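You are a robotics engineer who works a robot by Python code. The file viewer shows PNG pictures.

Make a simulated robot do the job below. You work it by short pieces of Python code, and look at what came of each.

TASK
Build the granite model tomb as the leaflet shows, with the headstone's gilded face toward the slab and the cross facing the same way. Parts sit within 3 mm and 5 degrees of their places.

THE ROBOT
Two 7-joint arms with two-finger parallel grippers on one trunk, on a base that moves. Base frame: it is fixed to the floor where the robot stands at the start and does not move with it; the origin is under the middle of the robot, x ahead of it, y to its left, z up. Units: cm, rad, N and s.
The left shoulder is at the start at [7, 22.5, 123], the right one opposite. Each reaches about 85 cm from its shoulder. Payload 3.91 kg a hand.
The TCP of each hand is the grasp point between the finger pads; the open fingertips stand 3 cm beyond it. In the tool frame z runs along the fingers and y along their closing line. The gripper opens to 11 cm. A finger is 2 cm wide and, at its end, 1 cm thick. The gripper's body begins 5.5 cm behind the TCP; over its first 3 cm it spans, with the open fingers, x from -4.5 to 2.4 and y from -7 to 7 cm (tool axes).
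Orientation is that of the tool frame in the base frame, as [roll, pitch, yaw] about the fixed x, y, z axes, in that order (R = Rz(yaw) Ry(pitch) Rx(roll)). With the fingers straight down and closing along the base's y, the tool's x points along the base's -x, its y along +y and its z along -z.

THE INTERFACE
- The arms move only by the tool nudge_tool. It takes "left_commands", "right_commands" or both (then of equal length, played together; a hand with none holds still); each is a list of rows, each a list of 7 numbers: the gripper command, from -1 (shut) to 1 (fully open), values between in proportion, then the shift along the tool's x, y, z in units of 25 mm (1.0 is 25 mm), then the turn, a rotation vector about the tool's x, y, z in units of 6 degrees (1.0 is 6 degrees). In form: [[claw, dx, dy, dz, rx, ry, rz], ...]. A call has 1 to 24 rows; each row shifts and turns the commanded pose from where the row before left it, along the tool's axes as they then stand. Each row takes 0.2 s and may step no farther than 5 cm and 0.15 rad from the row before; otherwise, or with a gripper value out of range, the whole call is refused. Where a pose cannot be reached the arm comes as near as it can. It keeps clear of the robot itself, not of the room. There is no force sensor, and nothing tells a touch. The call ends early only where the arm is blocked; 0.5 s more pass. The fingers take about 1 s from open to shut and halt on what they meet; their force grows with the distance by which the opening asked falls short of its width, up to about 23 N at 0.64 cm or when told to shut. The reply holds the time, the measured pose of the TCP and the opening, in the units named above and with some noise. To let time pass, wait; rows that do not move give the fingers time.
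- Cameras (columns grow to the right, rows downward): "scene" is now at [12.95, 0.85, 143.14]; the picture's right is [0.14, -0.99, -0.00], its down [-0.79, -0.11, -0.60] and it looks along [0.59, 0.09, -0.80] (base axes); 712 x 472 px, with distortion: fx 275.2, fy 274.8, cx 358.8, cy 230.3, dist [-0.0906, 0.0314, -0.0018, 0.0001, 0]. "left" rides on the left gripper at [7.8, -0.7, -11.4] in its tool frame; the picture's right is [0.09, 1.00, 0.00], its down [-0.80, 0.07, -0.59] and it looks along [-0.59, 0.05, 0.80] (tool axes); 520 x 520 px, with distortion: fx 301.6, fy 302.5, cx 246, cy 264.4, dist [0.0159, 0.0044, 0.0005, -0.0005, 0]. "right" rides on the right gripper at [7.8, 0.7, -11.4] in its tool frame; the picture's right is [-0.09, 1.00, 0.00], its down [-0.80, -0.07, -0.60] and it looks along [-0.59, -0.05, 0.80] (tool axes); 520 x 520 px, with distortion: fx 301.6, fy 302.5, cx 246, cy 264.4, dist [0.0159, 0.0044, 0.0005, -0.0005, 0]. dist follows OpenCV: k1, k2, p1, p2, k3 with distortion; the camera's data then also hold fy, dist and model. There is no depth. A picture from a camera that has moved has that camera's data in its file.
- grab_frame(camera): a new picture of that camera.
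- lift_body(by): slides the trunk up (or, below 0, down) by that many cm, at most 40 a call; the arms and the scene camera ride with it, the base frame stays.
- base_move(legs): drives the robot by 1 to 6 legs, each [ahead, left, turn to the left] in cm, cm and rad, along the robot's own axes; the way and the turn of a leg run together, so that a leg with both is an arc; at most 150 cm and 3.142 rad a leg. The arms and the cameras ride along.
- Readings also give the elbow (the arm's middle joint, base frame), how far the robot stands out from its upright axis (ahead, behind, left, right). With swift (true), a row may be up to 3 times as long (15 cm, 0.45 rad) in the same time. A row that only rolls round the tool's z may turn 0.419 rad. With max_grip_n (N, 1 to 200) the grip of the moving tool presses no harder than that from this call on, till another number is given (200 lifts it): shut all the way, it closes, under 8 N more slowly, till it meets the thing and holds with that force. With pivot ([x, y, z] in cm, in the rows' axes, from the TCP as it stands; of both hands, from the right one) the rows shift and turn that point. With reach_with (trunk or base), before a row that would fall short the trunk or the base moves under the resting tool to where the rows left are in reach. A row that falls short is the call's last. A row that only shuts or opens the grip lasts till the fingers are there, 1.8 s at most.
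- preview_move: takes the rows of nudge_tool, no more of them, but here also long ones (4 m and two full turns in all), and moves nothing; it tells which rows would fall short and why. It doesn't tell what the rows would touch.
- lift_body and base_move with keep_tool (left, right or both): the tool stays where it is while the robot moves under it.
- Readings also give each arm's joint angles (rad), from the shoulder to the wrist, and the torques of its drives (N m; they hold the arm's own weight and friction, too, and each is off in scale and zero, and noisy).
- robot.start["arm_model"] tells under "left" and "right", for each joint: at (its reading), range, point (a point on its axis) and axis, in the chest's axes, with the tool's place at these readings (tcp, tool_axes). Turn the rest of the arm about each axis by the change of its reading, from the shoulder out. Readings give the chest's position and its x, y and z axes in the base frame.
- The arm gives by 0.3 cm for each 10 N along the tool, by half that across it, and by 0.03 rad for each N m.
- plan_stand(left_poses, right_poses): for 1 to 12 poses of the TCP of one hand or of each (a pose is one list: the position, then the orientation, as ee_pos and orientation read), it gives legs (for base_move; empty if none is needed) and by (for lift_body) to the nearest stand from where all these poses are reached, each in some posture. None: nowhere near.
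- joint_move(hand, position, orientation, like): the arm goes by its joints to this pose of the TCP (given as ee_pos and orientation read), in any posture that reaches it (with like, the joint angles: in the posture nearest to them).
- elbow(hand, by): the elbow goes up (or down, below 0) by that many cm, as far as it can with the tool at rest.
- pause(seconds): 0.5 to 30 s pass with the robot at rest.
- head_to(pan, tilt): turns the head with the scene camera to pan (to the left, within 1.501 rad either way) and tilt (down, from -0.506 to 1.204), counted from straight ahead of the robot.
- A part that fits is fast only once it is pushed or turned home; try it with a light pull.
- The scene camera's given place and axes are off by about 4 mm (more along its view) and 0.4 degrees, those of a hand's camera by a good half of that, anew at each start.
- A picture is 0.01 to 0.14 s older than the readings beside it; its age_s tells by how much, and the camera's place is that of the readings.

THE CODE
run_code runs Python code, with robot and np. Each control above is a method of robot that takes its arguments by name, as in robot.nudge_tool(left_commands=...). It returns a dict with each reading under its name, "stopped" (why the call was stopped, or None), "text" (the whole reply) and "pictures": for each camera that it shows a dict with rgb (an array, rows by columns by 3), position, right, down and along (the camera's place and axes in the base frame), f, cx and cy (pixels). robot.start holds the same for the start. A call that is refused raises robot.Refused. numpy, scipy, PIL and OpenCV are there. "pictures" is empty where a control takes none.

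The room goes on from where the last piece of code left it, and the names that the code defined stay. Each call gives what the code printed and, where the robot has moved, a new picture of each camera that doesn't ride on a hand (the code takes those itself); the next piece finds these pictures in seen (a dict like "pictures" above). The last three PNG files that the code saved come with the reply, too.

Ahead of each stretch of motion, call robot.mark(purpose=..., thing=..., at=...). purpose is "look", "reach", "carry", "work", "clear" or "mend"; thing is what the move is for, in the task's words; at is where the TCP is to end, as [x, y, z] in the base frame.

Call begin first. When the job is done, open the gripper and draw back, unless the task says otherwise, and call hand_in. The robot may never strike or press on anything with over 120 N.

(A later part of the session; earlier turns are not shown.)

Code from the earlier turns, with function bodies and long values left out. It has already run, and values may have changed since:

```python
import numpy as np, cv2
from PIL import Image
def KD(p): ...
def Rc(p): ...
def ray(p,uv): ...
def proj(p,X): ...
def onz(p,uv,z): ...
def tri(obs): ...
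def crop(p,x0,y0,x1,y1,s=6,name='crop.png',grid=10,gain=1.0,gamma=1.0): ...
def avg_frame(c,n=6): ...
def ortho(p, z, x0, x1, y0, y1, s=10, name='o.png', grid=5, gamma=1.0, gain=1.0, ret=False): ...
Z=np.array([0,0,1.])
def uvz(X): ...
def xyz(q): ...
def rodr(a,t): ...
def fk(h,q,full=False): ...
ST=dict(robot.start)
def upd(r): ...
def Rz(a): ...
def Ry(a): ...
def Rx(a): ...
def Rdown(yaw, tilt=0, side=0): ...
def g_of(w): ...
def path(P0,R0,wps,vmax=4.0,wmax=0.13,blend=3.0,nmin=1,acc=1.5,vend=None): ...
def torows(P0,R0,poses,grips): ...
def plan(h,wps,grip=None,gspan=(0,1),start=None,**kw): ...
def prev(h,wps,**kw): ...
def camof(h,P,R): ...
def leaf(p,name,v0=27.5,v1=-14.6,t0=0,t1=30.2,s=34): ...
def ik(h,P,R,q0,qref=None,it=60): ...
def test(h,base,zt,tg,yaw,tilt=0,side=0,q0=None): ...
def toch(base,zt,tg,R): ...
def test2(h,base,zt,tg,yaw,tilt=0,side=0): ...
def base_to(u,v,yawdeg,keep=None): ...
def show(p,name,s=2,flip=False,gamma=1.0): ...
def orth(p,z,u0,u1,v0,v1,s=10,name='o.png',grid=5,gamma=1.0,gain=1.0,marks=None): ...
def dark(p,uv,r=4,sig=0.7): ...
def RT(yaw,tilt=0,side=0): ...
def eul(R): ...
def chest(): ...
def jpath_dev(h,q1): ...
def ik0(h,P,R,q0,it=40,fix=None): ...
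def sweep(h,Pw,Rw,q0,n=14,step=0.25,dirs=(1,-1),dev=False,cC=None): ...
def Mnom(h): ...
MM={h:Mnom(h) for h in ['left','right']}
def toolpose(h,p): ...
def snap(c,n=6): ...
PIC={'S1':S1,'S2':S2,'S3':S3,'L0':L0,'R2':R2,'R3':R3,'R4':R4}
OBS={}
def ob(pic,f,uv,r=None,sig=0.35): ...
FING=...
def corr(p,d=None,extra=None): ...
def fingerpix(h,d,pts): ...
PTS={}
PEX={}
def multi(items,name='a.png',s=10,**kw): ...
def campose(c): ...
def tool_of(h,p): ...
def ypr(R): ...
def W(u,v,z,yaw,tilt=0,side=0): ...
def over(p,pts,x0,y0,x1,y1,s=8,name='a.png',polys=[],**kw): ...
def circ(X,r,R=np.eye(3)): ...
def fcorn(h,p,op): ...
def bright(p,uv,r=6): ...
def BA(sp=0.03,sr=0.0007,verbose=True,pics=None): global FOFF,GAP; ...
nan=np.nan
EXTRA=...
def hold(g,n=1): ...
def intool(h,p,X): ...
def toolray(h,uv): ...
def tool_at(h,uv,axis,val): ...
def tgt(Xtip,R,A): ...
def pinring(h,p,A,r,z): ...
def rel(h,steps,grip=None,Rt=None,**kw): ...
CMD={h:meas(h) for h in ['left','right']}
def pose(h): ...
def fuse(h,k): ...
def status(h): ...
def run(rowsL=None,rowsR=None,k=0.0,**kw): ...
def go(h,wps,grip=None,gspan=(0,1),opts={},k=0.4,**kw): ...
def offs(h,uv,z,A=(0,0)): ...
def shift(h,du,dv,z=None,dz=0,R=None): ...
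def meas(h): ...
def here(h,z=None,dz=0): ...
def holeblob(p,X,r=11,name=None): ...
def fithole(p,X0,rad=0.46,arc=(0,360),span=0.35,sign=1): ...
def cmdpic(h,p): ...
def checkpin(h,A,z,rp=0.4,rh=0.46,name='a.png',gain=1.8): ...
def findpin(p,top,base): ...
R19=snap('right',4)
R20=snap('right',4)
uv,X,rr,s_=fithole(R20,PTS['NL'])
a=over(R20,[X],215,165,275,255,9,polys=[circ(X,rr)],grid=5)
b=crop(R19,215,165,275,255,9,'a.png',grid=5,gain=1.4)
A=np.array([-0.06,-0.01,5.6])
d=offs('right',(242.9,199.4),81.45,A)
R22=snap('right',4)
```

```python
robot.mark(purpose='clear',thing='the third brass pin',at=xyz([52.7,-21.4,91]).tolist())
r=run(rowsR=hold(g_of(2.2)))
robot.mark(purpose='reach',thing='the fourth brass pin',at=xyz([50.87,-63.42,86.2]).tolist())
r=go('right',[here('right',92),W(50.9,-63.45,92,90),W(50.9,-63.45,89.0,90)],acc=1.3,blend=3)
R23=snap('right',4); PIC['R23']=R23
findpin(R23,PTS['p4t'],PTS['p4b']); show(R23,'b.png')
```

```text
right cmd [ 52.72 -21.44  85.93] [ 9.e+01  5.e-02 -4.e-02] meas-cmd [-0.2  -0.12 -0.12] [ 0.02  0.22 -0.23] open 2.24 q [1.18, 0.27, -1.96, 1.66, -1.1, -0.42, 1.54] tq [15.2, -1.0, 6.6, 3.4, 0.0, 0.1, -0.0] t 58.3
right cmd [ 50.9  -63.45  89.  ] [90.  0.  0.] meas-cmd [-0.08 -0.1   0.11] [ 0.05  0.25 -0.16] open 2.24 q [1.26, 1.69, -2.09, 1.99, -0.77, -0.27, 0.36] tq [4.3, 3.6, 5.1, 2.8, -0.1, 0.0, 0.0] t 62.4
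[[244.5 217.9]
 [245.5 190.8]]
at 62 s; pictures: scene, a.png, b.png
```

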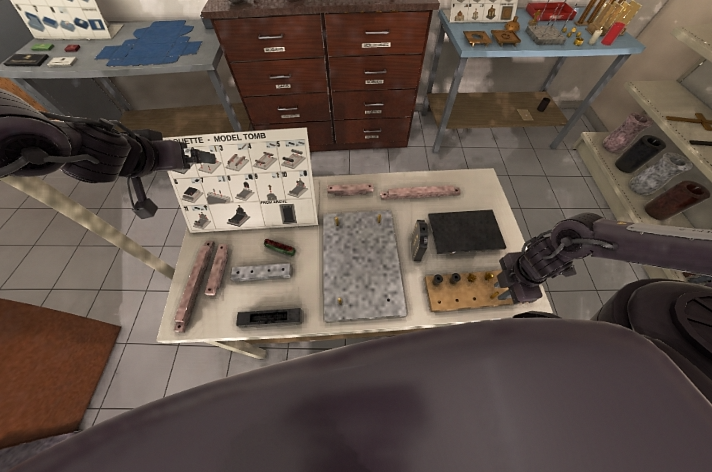

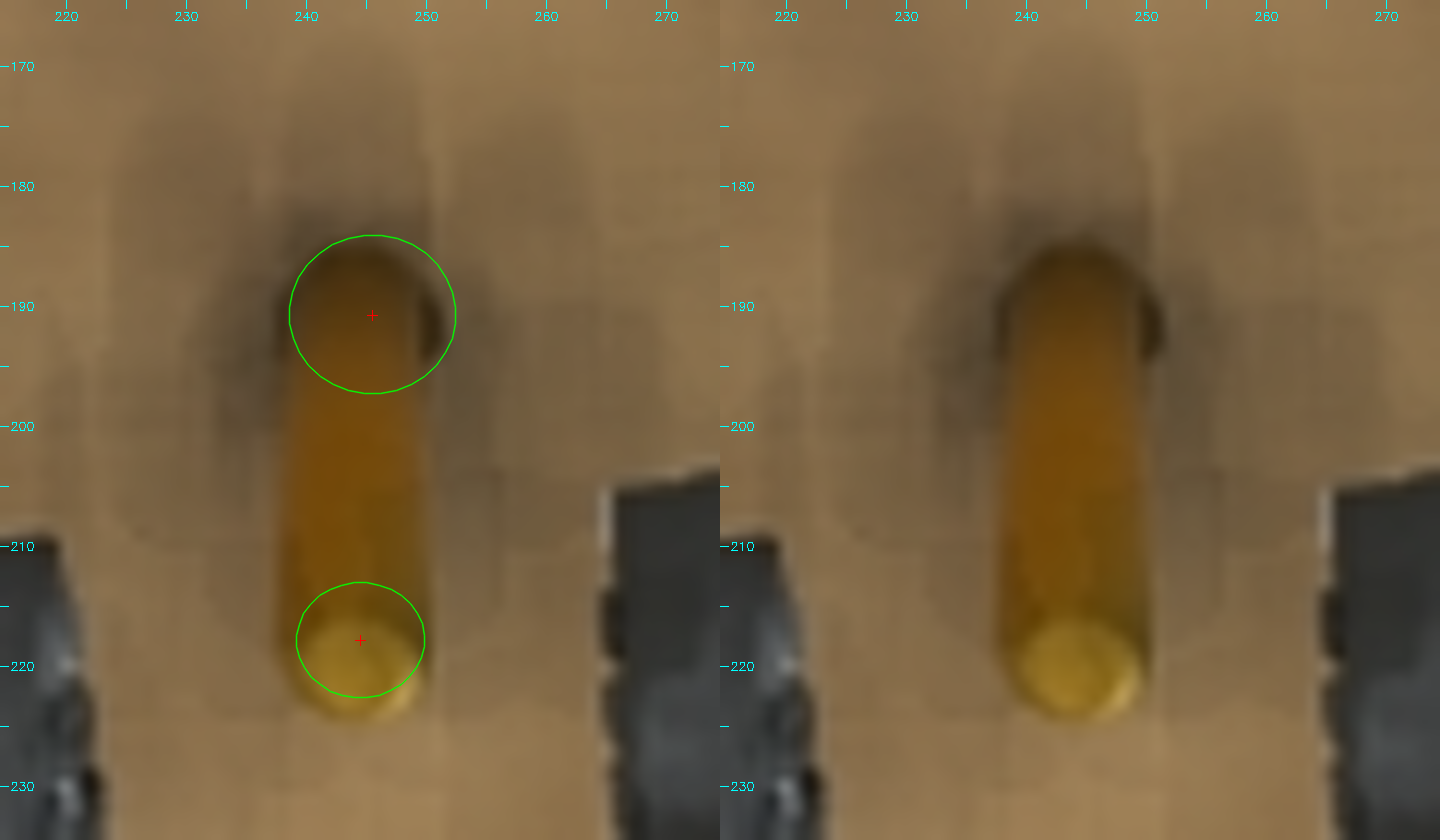

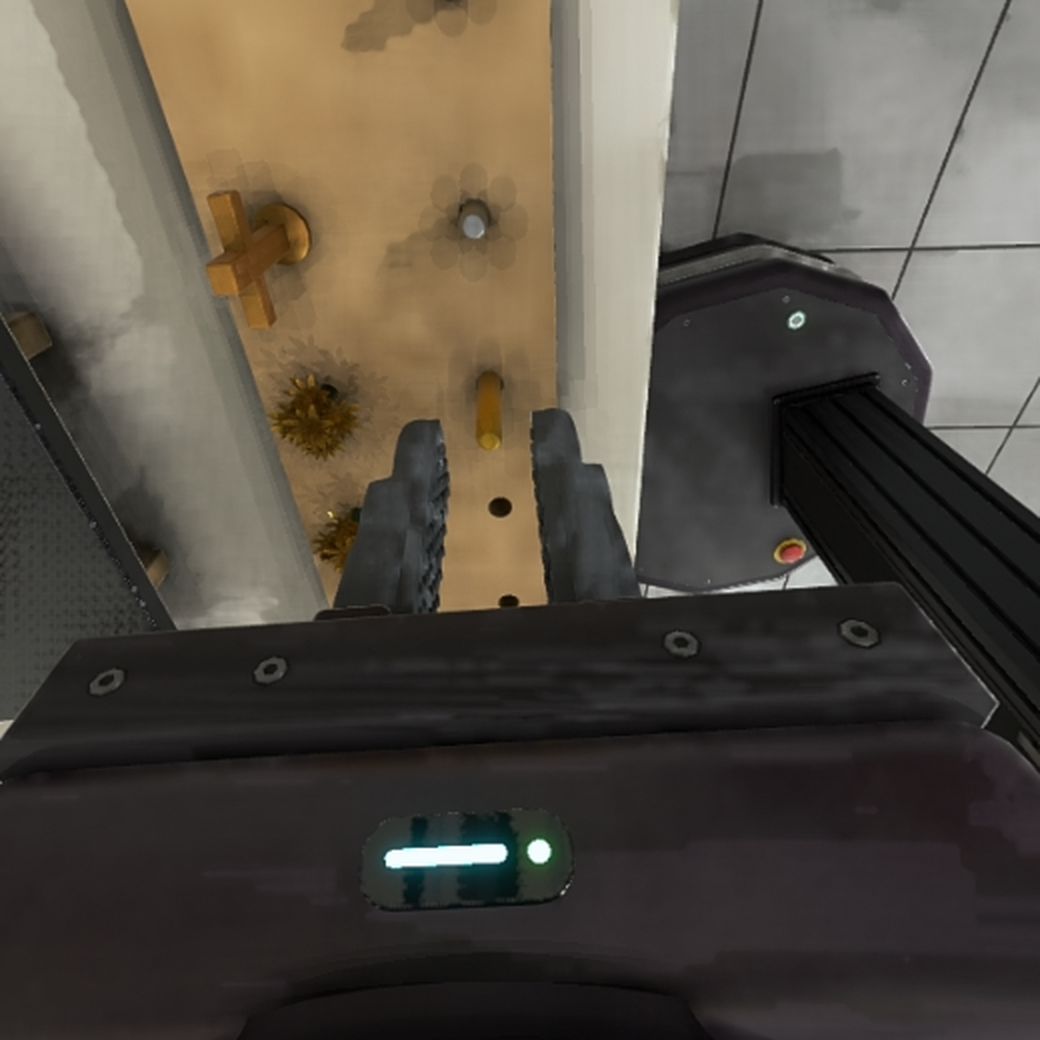

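```python
ob('R23','p4t',(244.3,220.2)); ob('R23','p4b',(244.4,191.3),None,.5); ob('R23','p3b',(250,253.5),8)
d=(offs('right',(244.3,220.2),85.27)+offs('right',(244.4,191.3),81.49))/2; print(d)
r=go('right',[shift('right',*d,z=86.2,R=RT(90))],grip=g_of(1.6),nmin=3,k=0.2)
r=run(rowsR=hold(-1))
R24=snap('right',4)
assert 0.5<ST['right_opening']<0.85
robot.mark(purpose='carry',thing='the fourth brass pin',at=xyz([52.7,-34.5,86.2]).tolist())
r=go('right',[here('right',92),W(52.68,-34.5,92,90),W(52.68,-34.5,89.3,90)],acc=1.0,blend=2.7)
R25=snap('right',4); PIC['R25']=R25
uv,X,rr,s_=fithole(R25,PTS['NR']); print(uv,uvz(X),rr,s_)
a=over(R25,[X],215,165,275,255,9,polys=[circ(X,rr)],grid=5); b=crop(R24,215,165,275,255,9,'a.png',grid=5,gain=1.4); Image.fromarray(np.hstack([a,b])).save('a.png'); show(R25,'b.png')
```

```text
[-0.01190971  0.17323609]
right cmd [ 50.86 -63.32  86.2 ] [90.  0.  0.] meas-cmd [ 0.02 -0.03 -0.1 ] [ 0.03 -0.01 -0.06] open 1.53 q [1.2, 1.59, -2.13, 1.92, -0.67, -0.27, 0.37] tq [5.4, 4.3, 4.8, 2.6, -0.1, 0.1, -0.1] t 63.5
right cmd [ 50.86 -63.32  86.18] [ 9.001e+01 -0.000e+00 -1.000e-02] meas-cmd [-0.06 -0.03 -0.03] [ 0.02 -0.06 -0.03] open 0.64 q [1.2, 1.59, -2.13, 1.92, -0.67, -0.27, 0.37] tq [5.0, 4.2, 4.8, 2.6, 0.0, 0.0, 0.0] t 64.6
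right cmd [ 52.68 -34.5   89.3 ] [90.  0.  0.] meas-cmd [ 0.03  0.18 -0.07] [ 0.05 -0.06 -0.11] open 0.64 q [1.22, 0.75, -1.96, 2.0, -1.08, -0.48, 1.36] tq [12.1, 1.3, 5.5, 3.9, 0.0, 0.0, -0.0] t 68.2
[243.95497921 185.55824886] [ 52.72254858 -34.56194025  81.45065812] 0.44 0.87499684
at 68 s; pictures: scene, a.png, b.png
```

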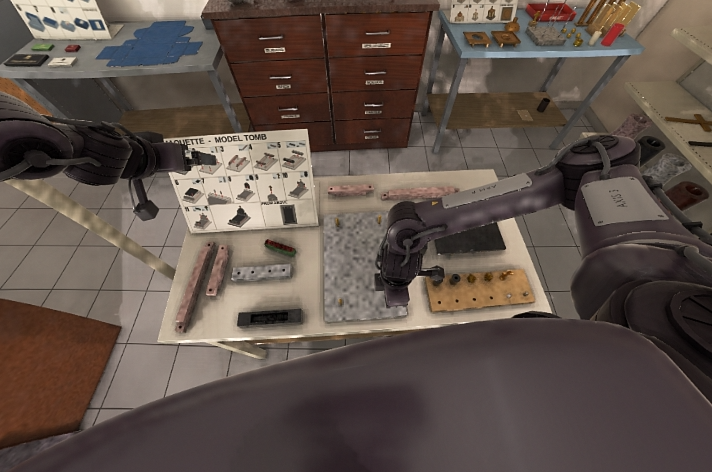

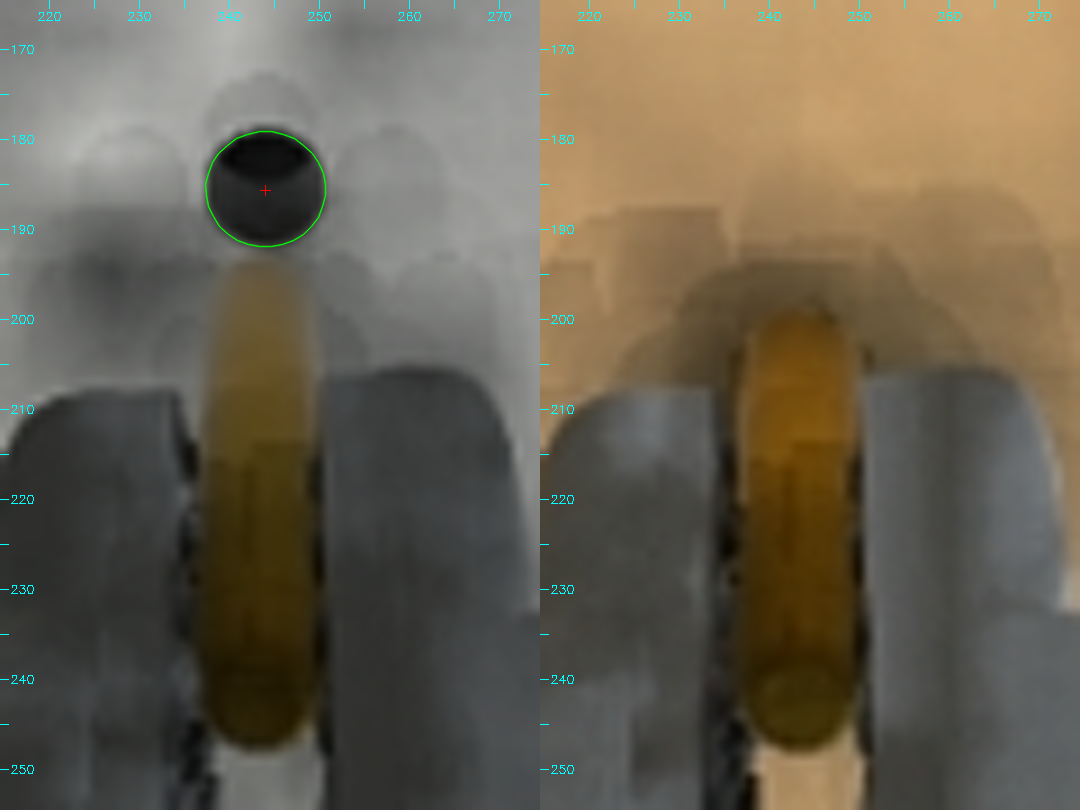

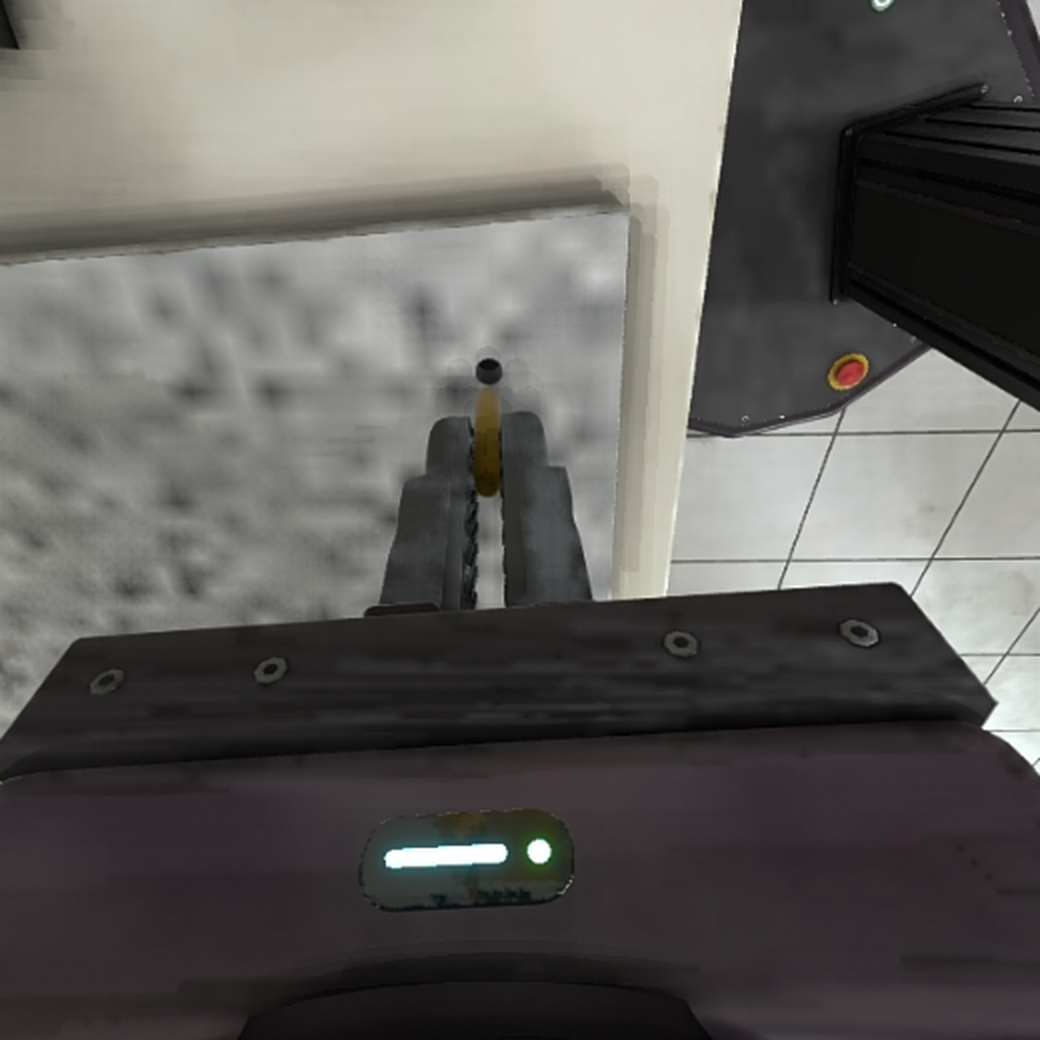

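```python
ob('R25','NR',(244.0,185.4))
A=np.array([0.18,-0.02,5.6])
d=offs('right',(244.0,185.4),81.45,A); print(d)
r=go('right',[shift('right',*d,z=87.45,R=RT(90))],nmin=2,k=0.2)
R26=checkpin('right',A,81.45,gain=1.5)
```

```text
[-0.04485666  0.00480515]
right cmd [ 52.65 -34.42  87.45] [90.  0.  0.] meas-cmd [ 0.08  0.07 -0.04] [ 0.06 -0.03 -0.15] open 0.64 q [1.19, 0.73, -1.97, 1.95, -1.04, -0.5, 1.32] tq [12.1, 0.3, 5.6, 3.8, 0.1, 0.0, 0.1] t 69.0
wanted centre [243.3 197. ]
at 69 s; pictures: scene, a.png
```

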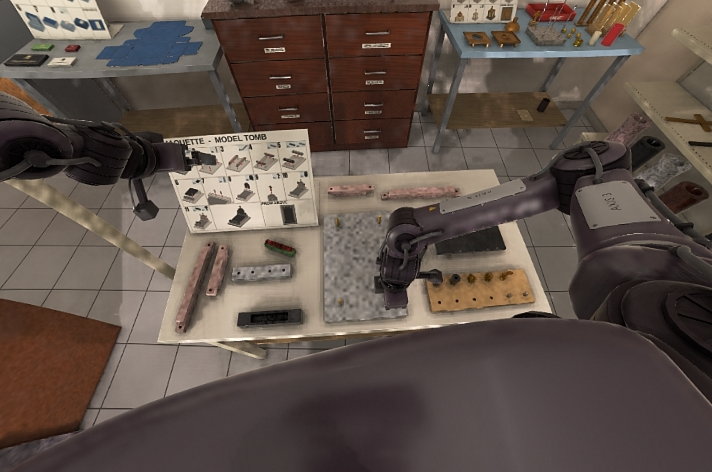

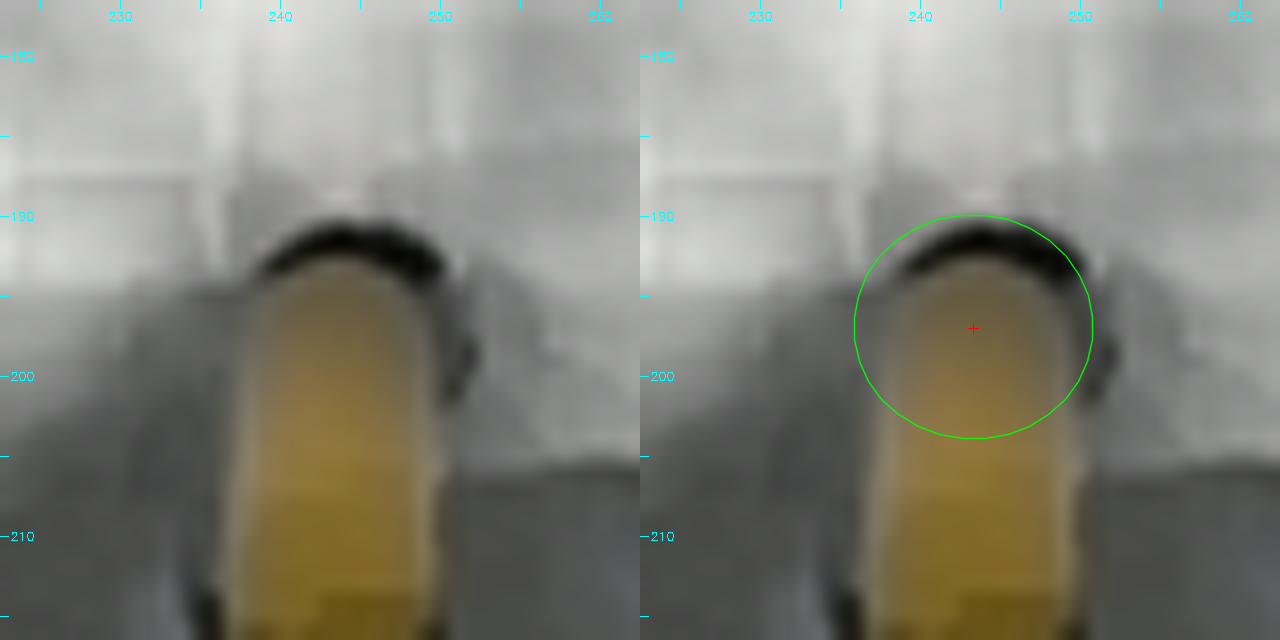

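```python
d=offs('right',(245.0,197.2),81.45,A); print(d)
r=rel('right',[(d[0]*0.85,d[1]*0.85,-0.1),(0,0,-0.25),(0,0,-0.4),(0,0,-0.45),(0,0,-0.3)])
R27=snap('right',4)
multi([(R24,243,225,35,45),(R27,243,225,35,45),],'a.png',s=8,grid=5,gain=1.5)
```

```text
[-0.10279679  0.02144733]
right cmd [ 52.57 -34.39  85.94] [ 9.001e+01 -1.000e-02 -3.000e-02] meas-cmd [ 0.07 -0.02  0.31] [0.01 0.07 0.07] open 0.64 q [1.16, 0.73, -1.98, 1.92, -1.0, -0.51, 1.28] tq [10.5, 1.6, 3.7, 3.0, -0.1, -0.0, 0.0] t 70.3
at 70 s; pictures: scene, a.png
```

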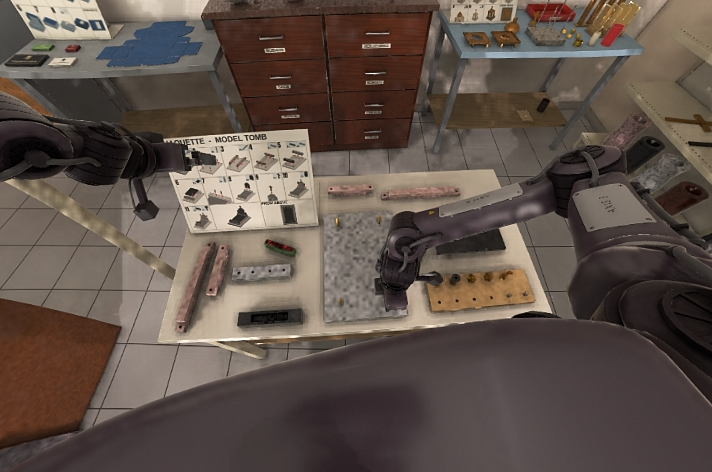

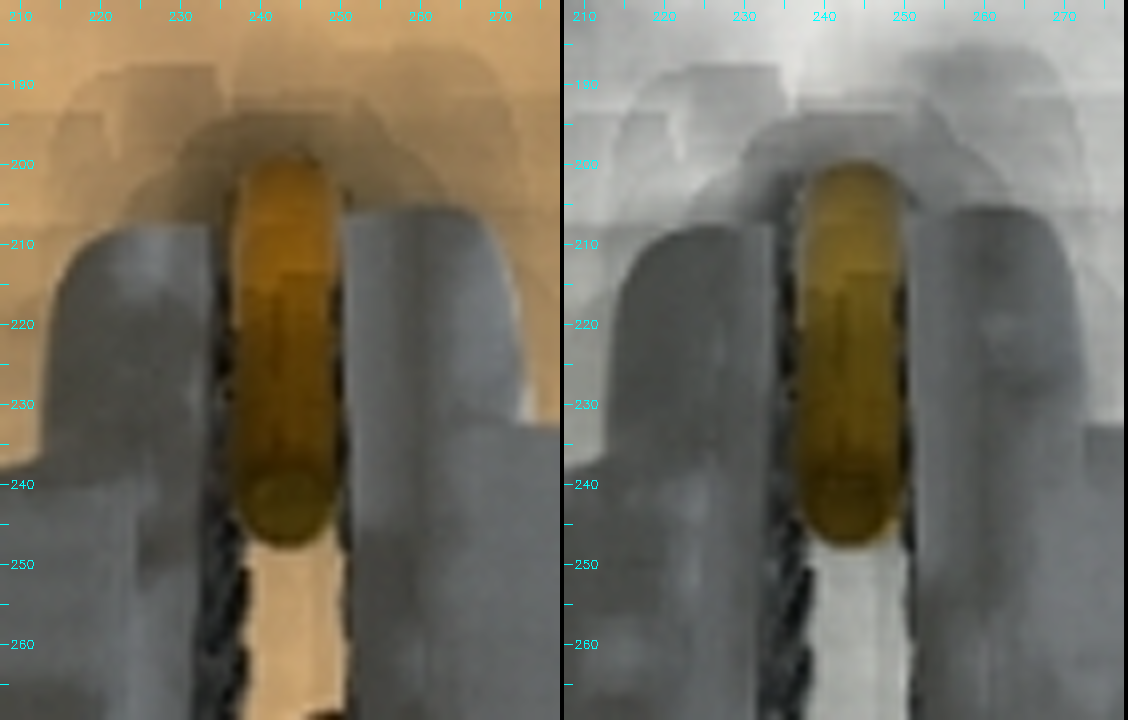

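```python
ob('S2','kL_f',(186.5,221),3); ob('S3','kL_f',(209,243),3); ob('L0','kL_f',(454,222.5),None,1.0)
print(OBS['kL_f'])
BA(sp=0.07,sr=0.0012,verbose=['NL','NR','FL','FR','kL_n','kL_f','kS_n','kS_f','kLf_l','kLf_r','kSf_l','kSf_r','p1t','p1b','hs'],pics=[])
Robs=RT(90,17); Pobs=xyz([65.5,-46,110])-Robs@MM['right'][1]; print(uvz(Pobs))
r=prev('right',[here('right',92),(Pobs,Robs)])
r=prev('left',[W(57.5,21,101,-6),W(61.8,20.7,84,-6),W(61.8,20.7,92,-6),W(65.4,-21.4,92,0),W(65.4,-21.4,85,0)])
```

```text
{'S2': (array([185.36818174, 221.22475855]), 0.35), 'S3': (array([208.73083534, 244.70204727]), 0.35), 'L0': (array([454. , 222.5]), 1.0)}
scene [ 0.342 -0.138  0.249] [-0.194  0.173  0.497] sd [0.189 0.189 0.14 ] [0.14  0.131 0.091]
left [-0.082 -0.035 -0.153] [ 0.303 -0.065 -0.045] sd [0.063 0.068 0.086] [0.188 0.142 0.083]
right [ 0.022 -0.105 -0.082] [-0.131  0.239  0.235] sd [0.047 0.052 0.081] [0.107 0.082 0.064]
w 0.962 off [ 0.01   0.013  0.017  0.001 -0.012 -0.018] gap 0.13 cost 40.8 n 187
  NL [ 52.78 -21.35  81.45] [0.06 0.07 0.11]
  NR [ 52.69 -34.54  81.45] [0.05 0.06 0.1 ]
  FL [ 78.04 -21.57  81.46] [0.07 0.08 0.11]
  FR [ 77.88 -34.69  81.46] [0.06 0.07 0.1 ]
  kLf_r [ 88.92 -63.11  81.18] [0.12 0.1  0.22]
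  kLf_l [ 88.98 -38.01  81.3 ] [0.09 0.09 0.17]
  kSf_r [ 91.81 -33.08  82.65] [0.09 0.1  0.14]
  kS_n [58.82 15.12 82.47] [0.11 0.21 0.32]
  kS_f [71.84 13.73 82.71] [0.19 0.26 0.36]
  kL_n [49.17 22.35 81.28] [0.12 0.24 0.34]
  kSf_l [ 92.01 -19.97  82.71] [0.11 0.14 0.18]
  hs [ 68.58 -45.33  91.5 ] [0.06 0.09 0.14]
  p1t [ 50.93 -48.35  85.3 ] [0.05 0.07 0.11]
  p1b [ 50.94 -48.41  81.38] [0.05 0.07 0.12]
  kL_f [73.64 18.6  81.97] [0.33 0.71 0.84]
Fright11.0 rms 0.21 max 0.50 [ 0.   -0.01 -0.02] []
Fleft10.99 rms 0.20 max 0.48 [0.01 0.01 0.02] []
Fright2.56 rms 0.09 max 0.17 [ 0.   -0.01 -0.02] []
[ 66.18155791 -35.22296401 101.39489837]
8 every row is in reach
24 every row is in reach
at 70 s; pictures: scene
```

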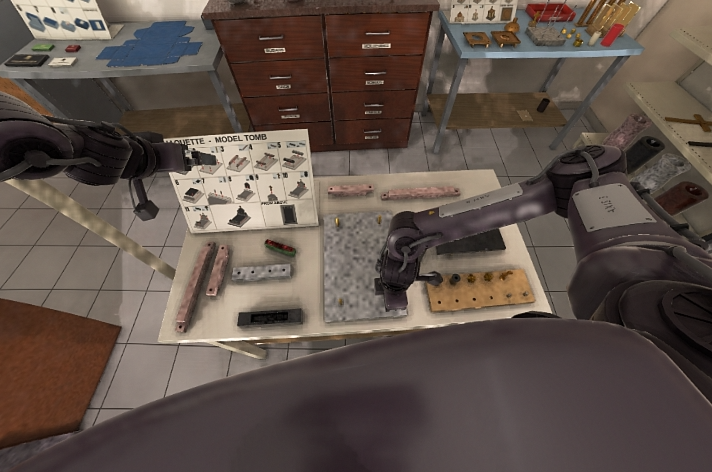

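```python
robot.mark(purpose='clear',thing='the fourth brass pin',at=Pobs.tolist())
r=run(rowsR=hold(g_of(2.2)))
CMD['left']=meas('left')
robot.mark(purpose='reach',thing='the first long kerb',at=xyz([61.7,20.7,83.7]).tolist())
rr_=plan('right',[here('right',92),(Pobs,Robs)],acc=1.2,vmax=3)
rl_=plan('left',[W(57,21.3,101,-7.5)],grip=g_of(4.6))
r=run(rowsL=rl_,rowsR=rr_,k=0.4)
L4=snap('left'); R28=snap('right',8); S4=snap('scene',8); PIC.update(L4=L4,R28=R28,S4=S4)
show(L4,'a.png'); show(R28,'b.png')
```

```text
right cmd [ 52.57 -34.39  85.94] [ 9.001e+01 -1.000e-02 -3.000e-02] meas-cmd [ 0.05 -0.19 -0.15] [-0.14  0.    0.07] open 2.24 q [1.16, 0.73, -1.98, 1.91, -0.99, -0.51, 1.28] tq [12.7, 1.4, 5.7, 4.2, -0.1, 0.0, 0.1] t 71.3
left cmd [ 57.   21.3 101. ] [-7.5 -0.  -0. ] meas-cmd [-0.19  0.06 -0.1 ] [0.02 0.   0.3 ] open 4.53 q [1.84, 1.15, -2.21, 1.7, -1.16, 0.05, 1.78] tq [13.1, -3.0, 7.4, -0.1, -0.0, 0.1, 0.3] t 74.2
right cmd [ 66.18 -35.22 101.39] [90.  0. 17.] meas-cmd [-0.03 -0.28 -0.21] [-0.22 -0.02 -0.18] open 2.24 q [1.45, 1.02, -1.74, 1.92, -1.07, -0.01, 1.04] tq [14.0, 1.0, 7.7, 2.3, 0.6, 0.1, -0.0] t 74.2
at 74 s; pictures: scene, a.png, b.png
```

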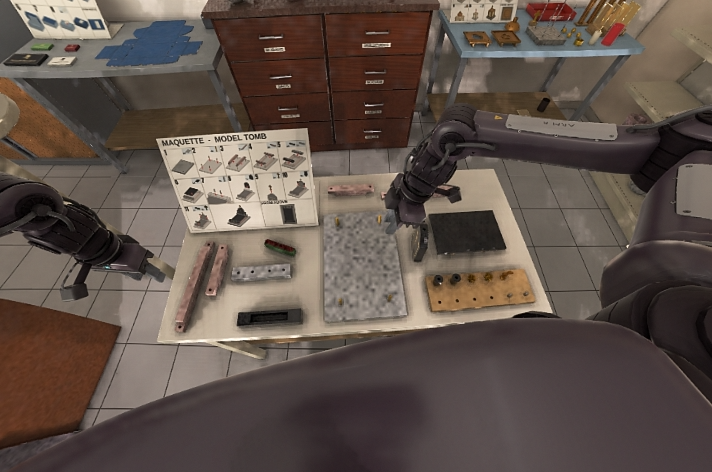

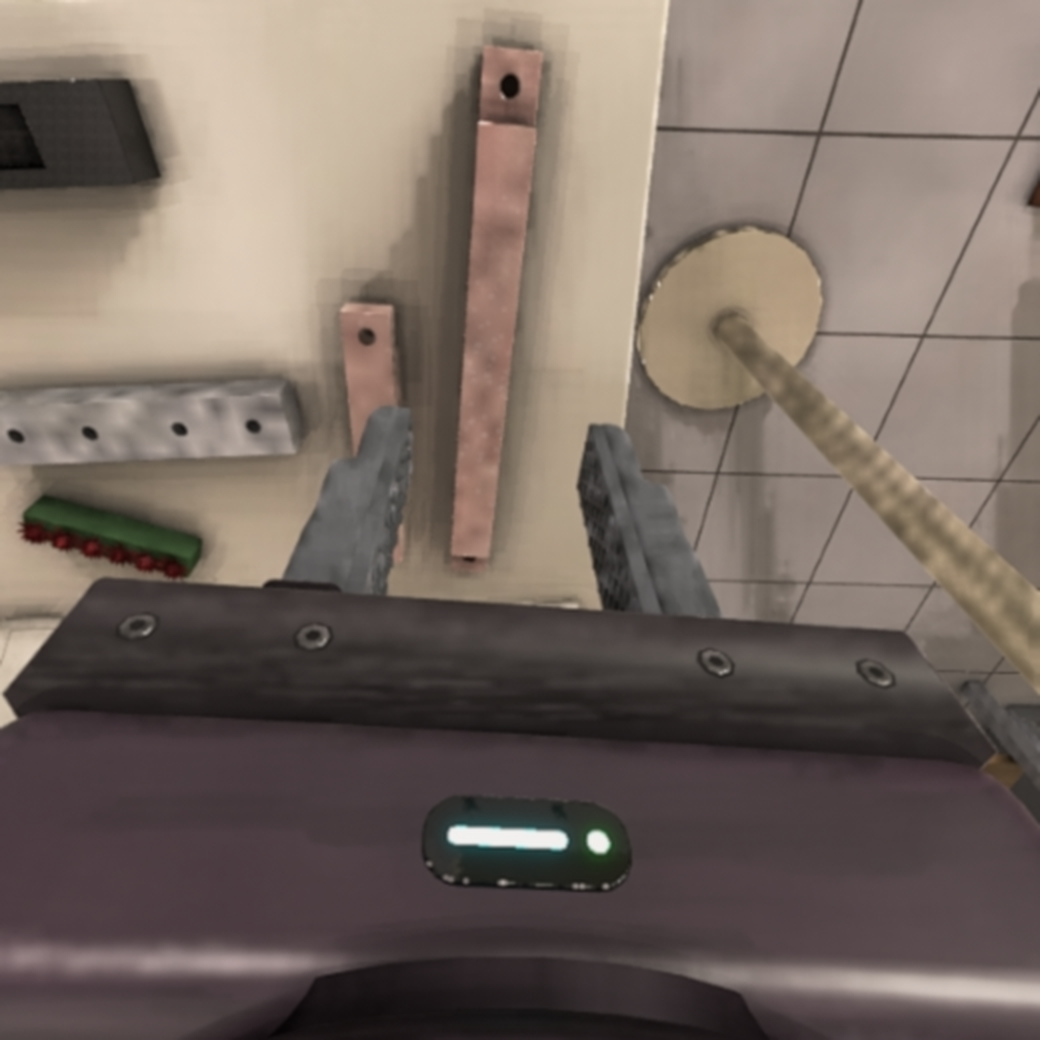

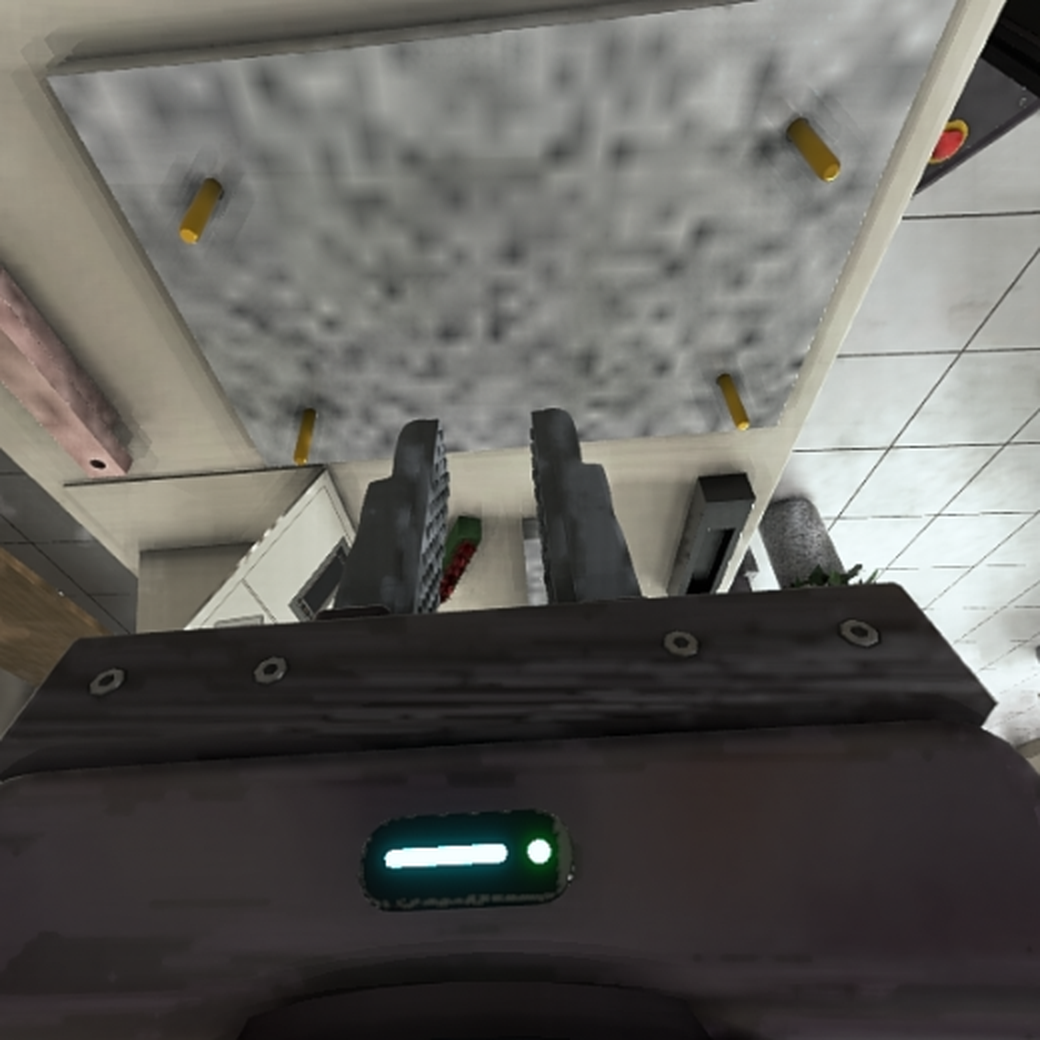

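```python
multi([(R28,100,105,18,22),(R28,152,218,15,22),(R28,366,200,15,22),(R28,407,75,18,22)],'a.png',s=11,grid=5,gain=1.3)
multi([(L4,255,43,25,28),(L4,235,272,20,20),(L4,184,168,20,22)],'b.png',s=11,grid=5)
multi([(L4,203,215,20,25),(L4,297,230,20,25),(R28,25,40,20,20),(R28,385,210,15,15)],'c.png',s=10,grid=5)
```

```text
at 74 s; pictures: a.png, b.png, c.png
```

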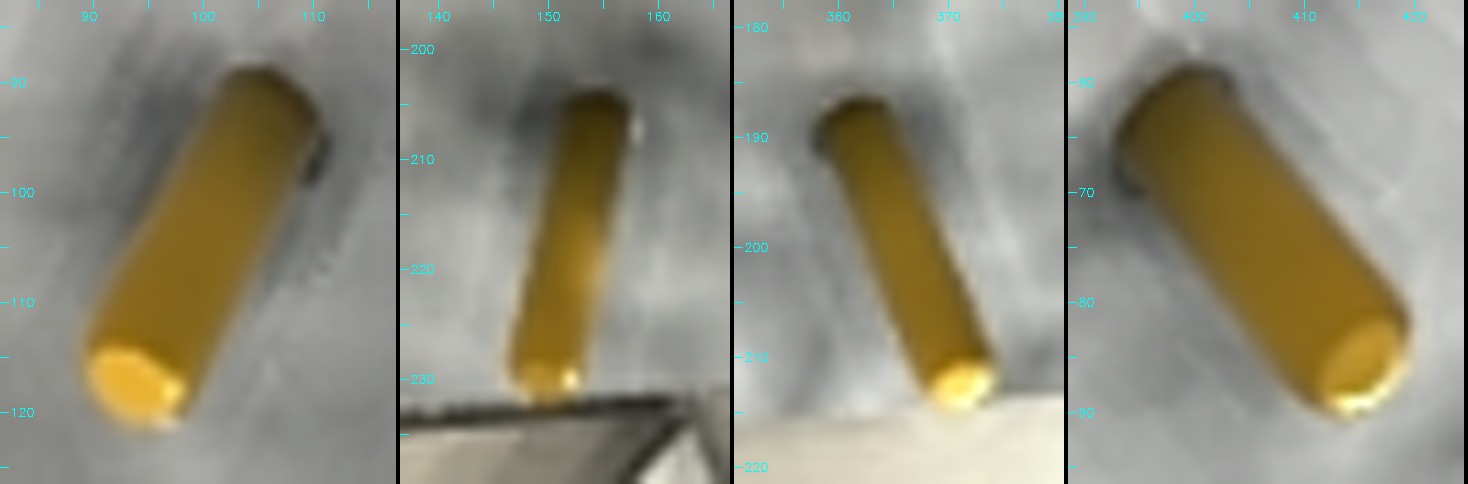

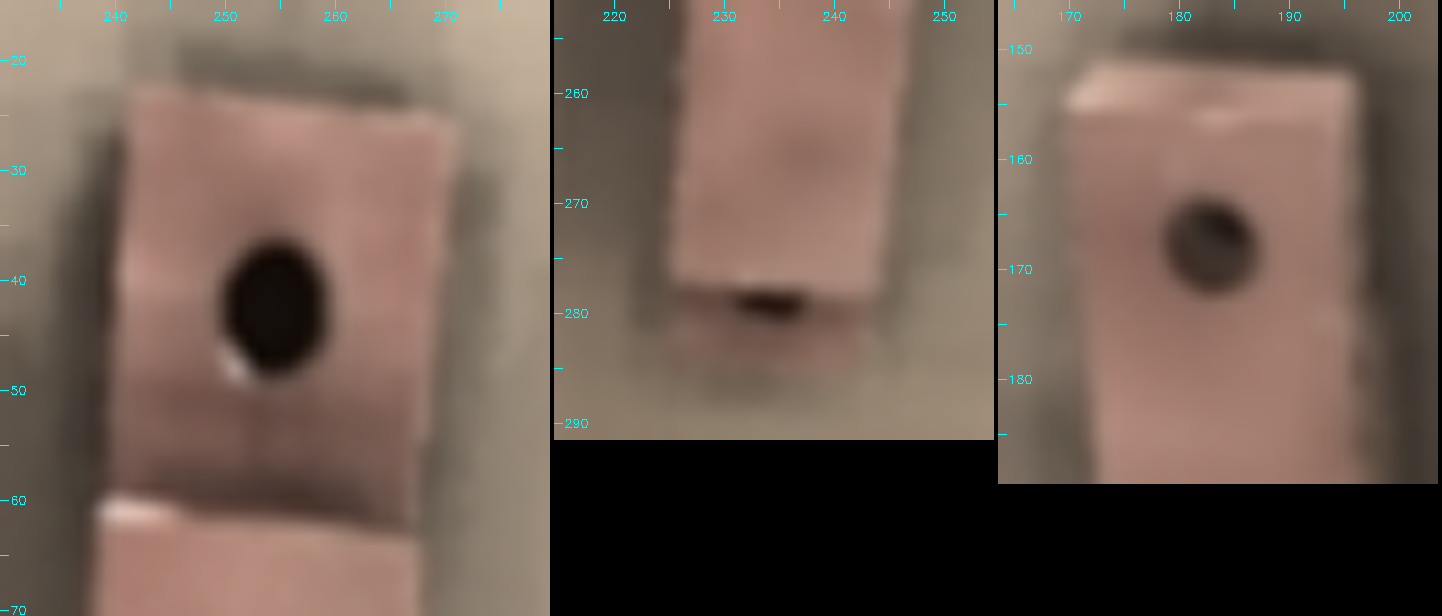

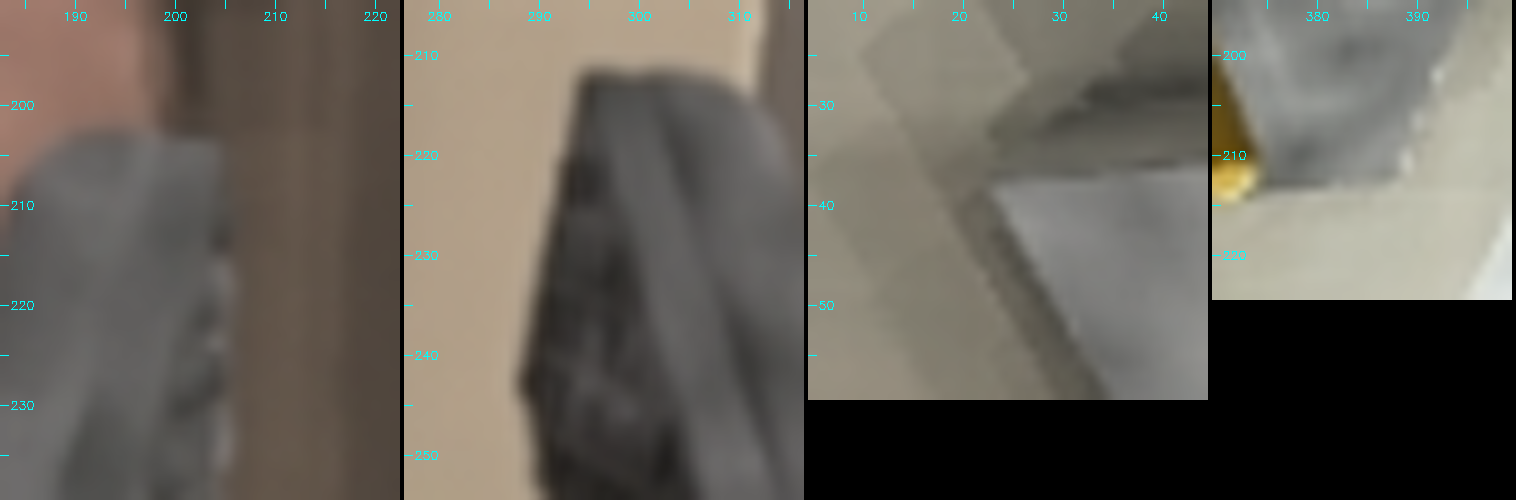

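```python
del OBS['kL_f']
for f,uv,r in [('kL_n',(254.5,42.5),9),('kS_n',(183,168),7),('pl1',(126.5,213),7),('pl2',(89.5,214),7),('pl3',(45,216.5),7),('pl4',(8,218),7)]: print(f,ob('L4',f,uv,r))
FING.append(('left',4.56,[(204.7,203.6),(nan,nan),(293.8,211.3),(287.8,243)]))
for f,uv in [('FR',(106.0,94.3)),('FL',(154.3,207.2)),('NL',(361.6,189.7)),('NR',(398.3,64.6))]: ob('R28',f,uv,None,0.5)
ob('R28','kSf_l',(48.5,232),7)
for f in ['pl1','pl2','pl3','pl4','kLf_r','kSf_r','kS_n','kS_f','kL_n']:
    ob('S4',f,proj(corr(S4),PTS[f])[0],3,0.4)
del OBS['kLf_r']['S4']
EXTRA+= [lambda Q:[(Q[a][2]-Q['pl1'][2])/0.02 for a in('pl2','pl3','pl4')],lambda Q:[(Q[a][2]-Q['kS_n'][2])/0.02 for a in('kS_f','kSf_l','kSf_r')],lambda Q:[(Q[a][2]-Q['kL_n'][2])/0.02 for a in('kLf_l','kLf_r')]]
BA(sp=0.07,sr=0.0012,verbose=['NL','NR','FL','FR','kL_n','kS_n','kS_f','kLf_l','kLf_r','kSf_l','kSf_r','pl1','pl2','pl3','pl4'],pics=['L4','R28','S4'])
def cp(k): return corr(PIC[k],None,PEX[k])
for f,uv in [('FR',(94,117.6)),('FL',(149.8,230.4)),('NL',(371.2,212.5)),('NR',(415.3,86))]:
    print(f,(uvz(onz(cp('R28'),uv,85.3)[0])-uvz(PTS[f])).round(2))
print(uvz(onz(cp('L4'),[(241.2,22.6),(270.7,25.6),(234.3,278.3),(225.5,284.5),(242.3,285.7)],uvz(PTS['kL_n'])[2])).round(2))
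print(uvz(onz(cp('L4'),[(238.3,60.3),(267.5,63.3),(224.8,277.2),(244.2,278.4)],82.65)).round(2))
```

```text
kL_n [254.52795581  42.54711937]
kS_n [182.87796707 167.78936869]
pl1 [126.18016948 212.62337907]
pl2 [ 89.45722385 214.17238669]
pl3 [ 44.43402474 216.09213215]
pl4 [  7.70743958 217.62182032]
scene [ 0.354 -0.154  0.211] [-0.227  0.181  0.43 ] sd [0.171 0.165 0.12 ] [0.118 0.113 0.077]
left [-0.07  -0.04  -0.126] [ 0.278 -0.092 -0.109] sd [0.054 0.066 0.078] [0.18  0.116 0.076]
right [ 0.032 -0.129 -0.065] [-0.172  0.224  0.216] sd [0.045 0.05  0.07 ] [0.098 0.074 0.058]
w 0.968 off [ 0.005  0.011  0.017  0.004 -0.007 -0.013] gap 0.117 cost 47.2 n 238
  NL [ 52.75 -21.37  81.46] [0.05 0.06 0.09]
  NR [ 52.68 -34.57  81.45] [0.05 0.05 0.08]
  FL [ 78.02 -21.55  81.46] [0.06 0.07 0.09]
  FR [ 77.88 -34.72  81.45] [0.05 0.06 0.09]
  pl1 [63.53  7.8  82.05] [0.07 0.07 0.11]
  pl2 [63.56  3.69 82.05] [0.07 0.07 0.11]
  pl3 [63.58 -1.3  82.05] [0.07 0.07 0.11]
  pl4 [63.63 -5.36 82.05] [0.08 0.07 0.11]
  kLf_r [ 88.89 -63.13  81.25] [0.1  0.08 0.12]
  kLf_l [ 89.   -38.01  81.25] [0.08 0.07 0.12]
  kSf_r [ 91.8  -33.09  82.64] [0.08 0.08 0.1 ]
  kS_n [58.65 15.   82.64] [0.07 0.07 0.1 ]
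  kS_f [71.79 13.75 82.64] [0.09 0.09 0.1 ]
  kL_n [49.06 22.35 81.25] [0.08 0.08 0.12]
  kSf_l [ 92.03 -19.93  82.64] [0.08 0.09 0.1 ]
L4 rms 0.08 max 0.13 [-0.    0.04  0.05] [-0.03 -0.01  0.01]
R28 rms 0.20 max 0.51 [-0.01  0.05  0.06] [-0.03 -0.   -0.01]
S4 rms 0.10 max 0.18 [0.01 0.   0.  ] [-0.01  0.    0.  ]
Fright11.0 rms 0.16 max 0.31 [ 0.   -0.01 -0.01] []
Fleft10.99 rms 0.30 max 0.66 [0.   0.01 0.02] []
Fright2.56 rms 0.10 max 0.17 [ 0.   -0.01 -0.01] []
Fleft4.56 rms 0.24 max 0.49 [0.   0.01 0.02] []
FR [0.06 0.02 3.85]
FL [0.   0.14 3.84]
NL [-0.09  0.05  3.84]
NR [-0.06  0.03  3.85]
[[47.74 21.32 81.25]
 [48.02 23.69 81.25]
 [74.   19.07 81.25]
 [75.01 17.81 81.25]
 [75.32 20.07 81.25]]
[[50.13 20.97 82.65]
 [50.43 23.36 82.65]
 [72.64 17.99 82.65]
 [72.94 20.43 82.65]]
at 74 s; pictures: none, as the robot has not moved
```

```python
r=go('left',[W(61.54,20.69,90,-7.48),W(61.54,20.69,83.5,-7.48)],acc=1.2,k=0.3)
L5=snap('left',4); PIC['L5']=L5
def boxl(c,yaw,L,Wd,z):
    e=xyz([np.cos(np.radians(yaw)),np.sin(np.radians(yaw)),0]); f=np.cross(Z,e); C=xyz([c[0],c[1],z])
    t=np.linspace(-1,1,15)
    return np.array([C+e*L/2*a+f*Wd/2 for a in t]+[C-e*L/2*a-f*Wd/2 for a in t])
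over(cmdpic('left',L5),[],130,0,380,310,4,polys=[boxl((61.54,20.69),-7.48,17,2.4,82.65)]);
```

```text
left cmd [61.54 20.69 83.5 ] [-7.48 -0.   -0.  ] meas-cmd [ 0.08 -0.04 -0.03] [-0.02  0.07  0.26] open 4.53 q [1.33, 0.77, -2.17, 1.15, -0.79, 0.12, 1.75] tq [17.0, 2.5, 5.4, -0.9, -0.2, 0.2, 0.2] t 76.3
at 76 s; pictures: scene, a.png
```

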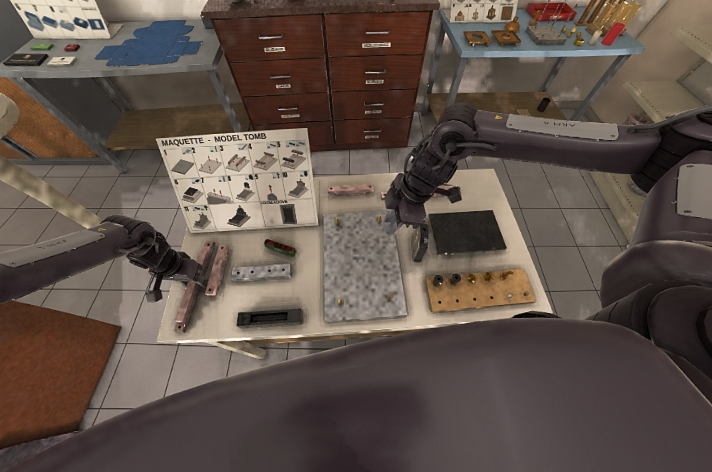

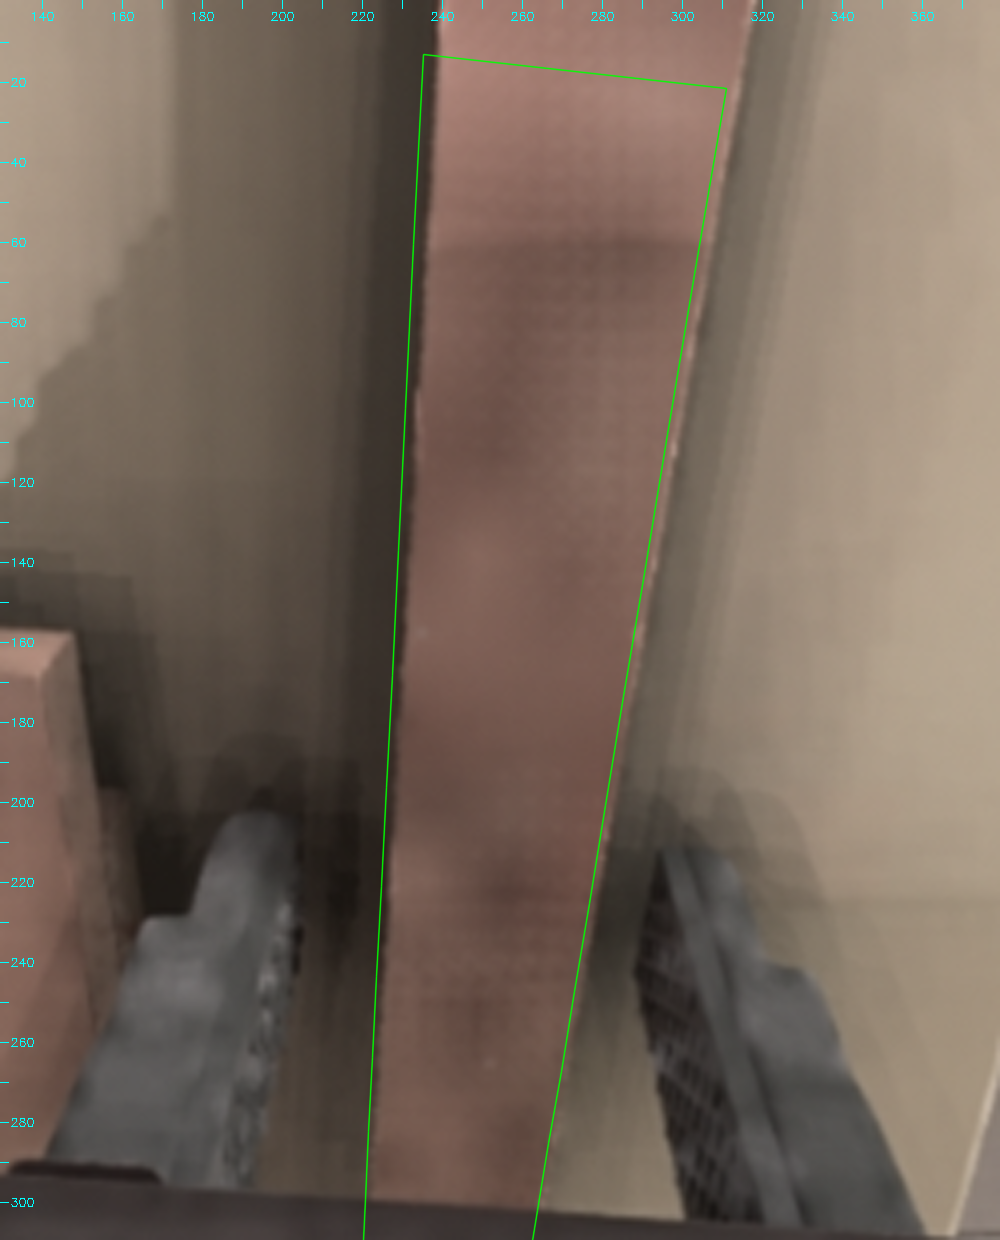

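```python
r=run(rowsL=hold(-1))
L6=snap('left',4)
assert 2.0<ST['left_opening']<2.6
robot.mark(purpose='carry',thing='the first long kerb',at=xyz([65.38,-21.45,85.1]).tolist())
r=go('left',[here('left',91.5),W(65.38,-21.44,91.5,-0.35),W(65.38,-21.44,89.6,-0.35)],acc=1.0,vmax=3.5,blend=3,k=0.3)
L7=snap('left',4); R29=snap('right',8); S5=snap('scene',10); PIC.update(L7=L7,R29=R29,S5=S5)
show(L7,'a.png'); show(R29,'b.png')
multi([(S5,340,297,20,22),(S4,340,297,20,22)],'c.png',s=14,grid=5)
```

```text
left cmd [61.57 20.68 83.49] [-7.49  0.02  0.08] meas-cmd [-0.16 -0.03 -0.08] [ 0.01 -0.13 -0.39] open 2.37 q [1.33, 0.78, -2.17, 1.16, -0.79, 0.12, 1.74] tq [17.2, 2.2, 5.7, -1.5, -0.2, 0.2, 0.2] t 78.3
left cmd [ 65.38 -21.44  89.6 ] [-0.35 -0.   -0.  ] meas-cmd [ 0.15 -0.11  0.09] [-0.11 -0.06 -0.16] open 2.37 q [1.3, -0.03, -1.91, 1.12, -1.15, -0.11, 2.56] tq [20.1, -2.2, 7.7, 1.2, -0.2, 0.2, 0.1] t 82.7
at 83 s; pictures: scene, a.png, b.png, c.png
```

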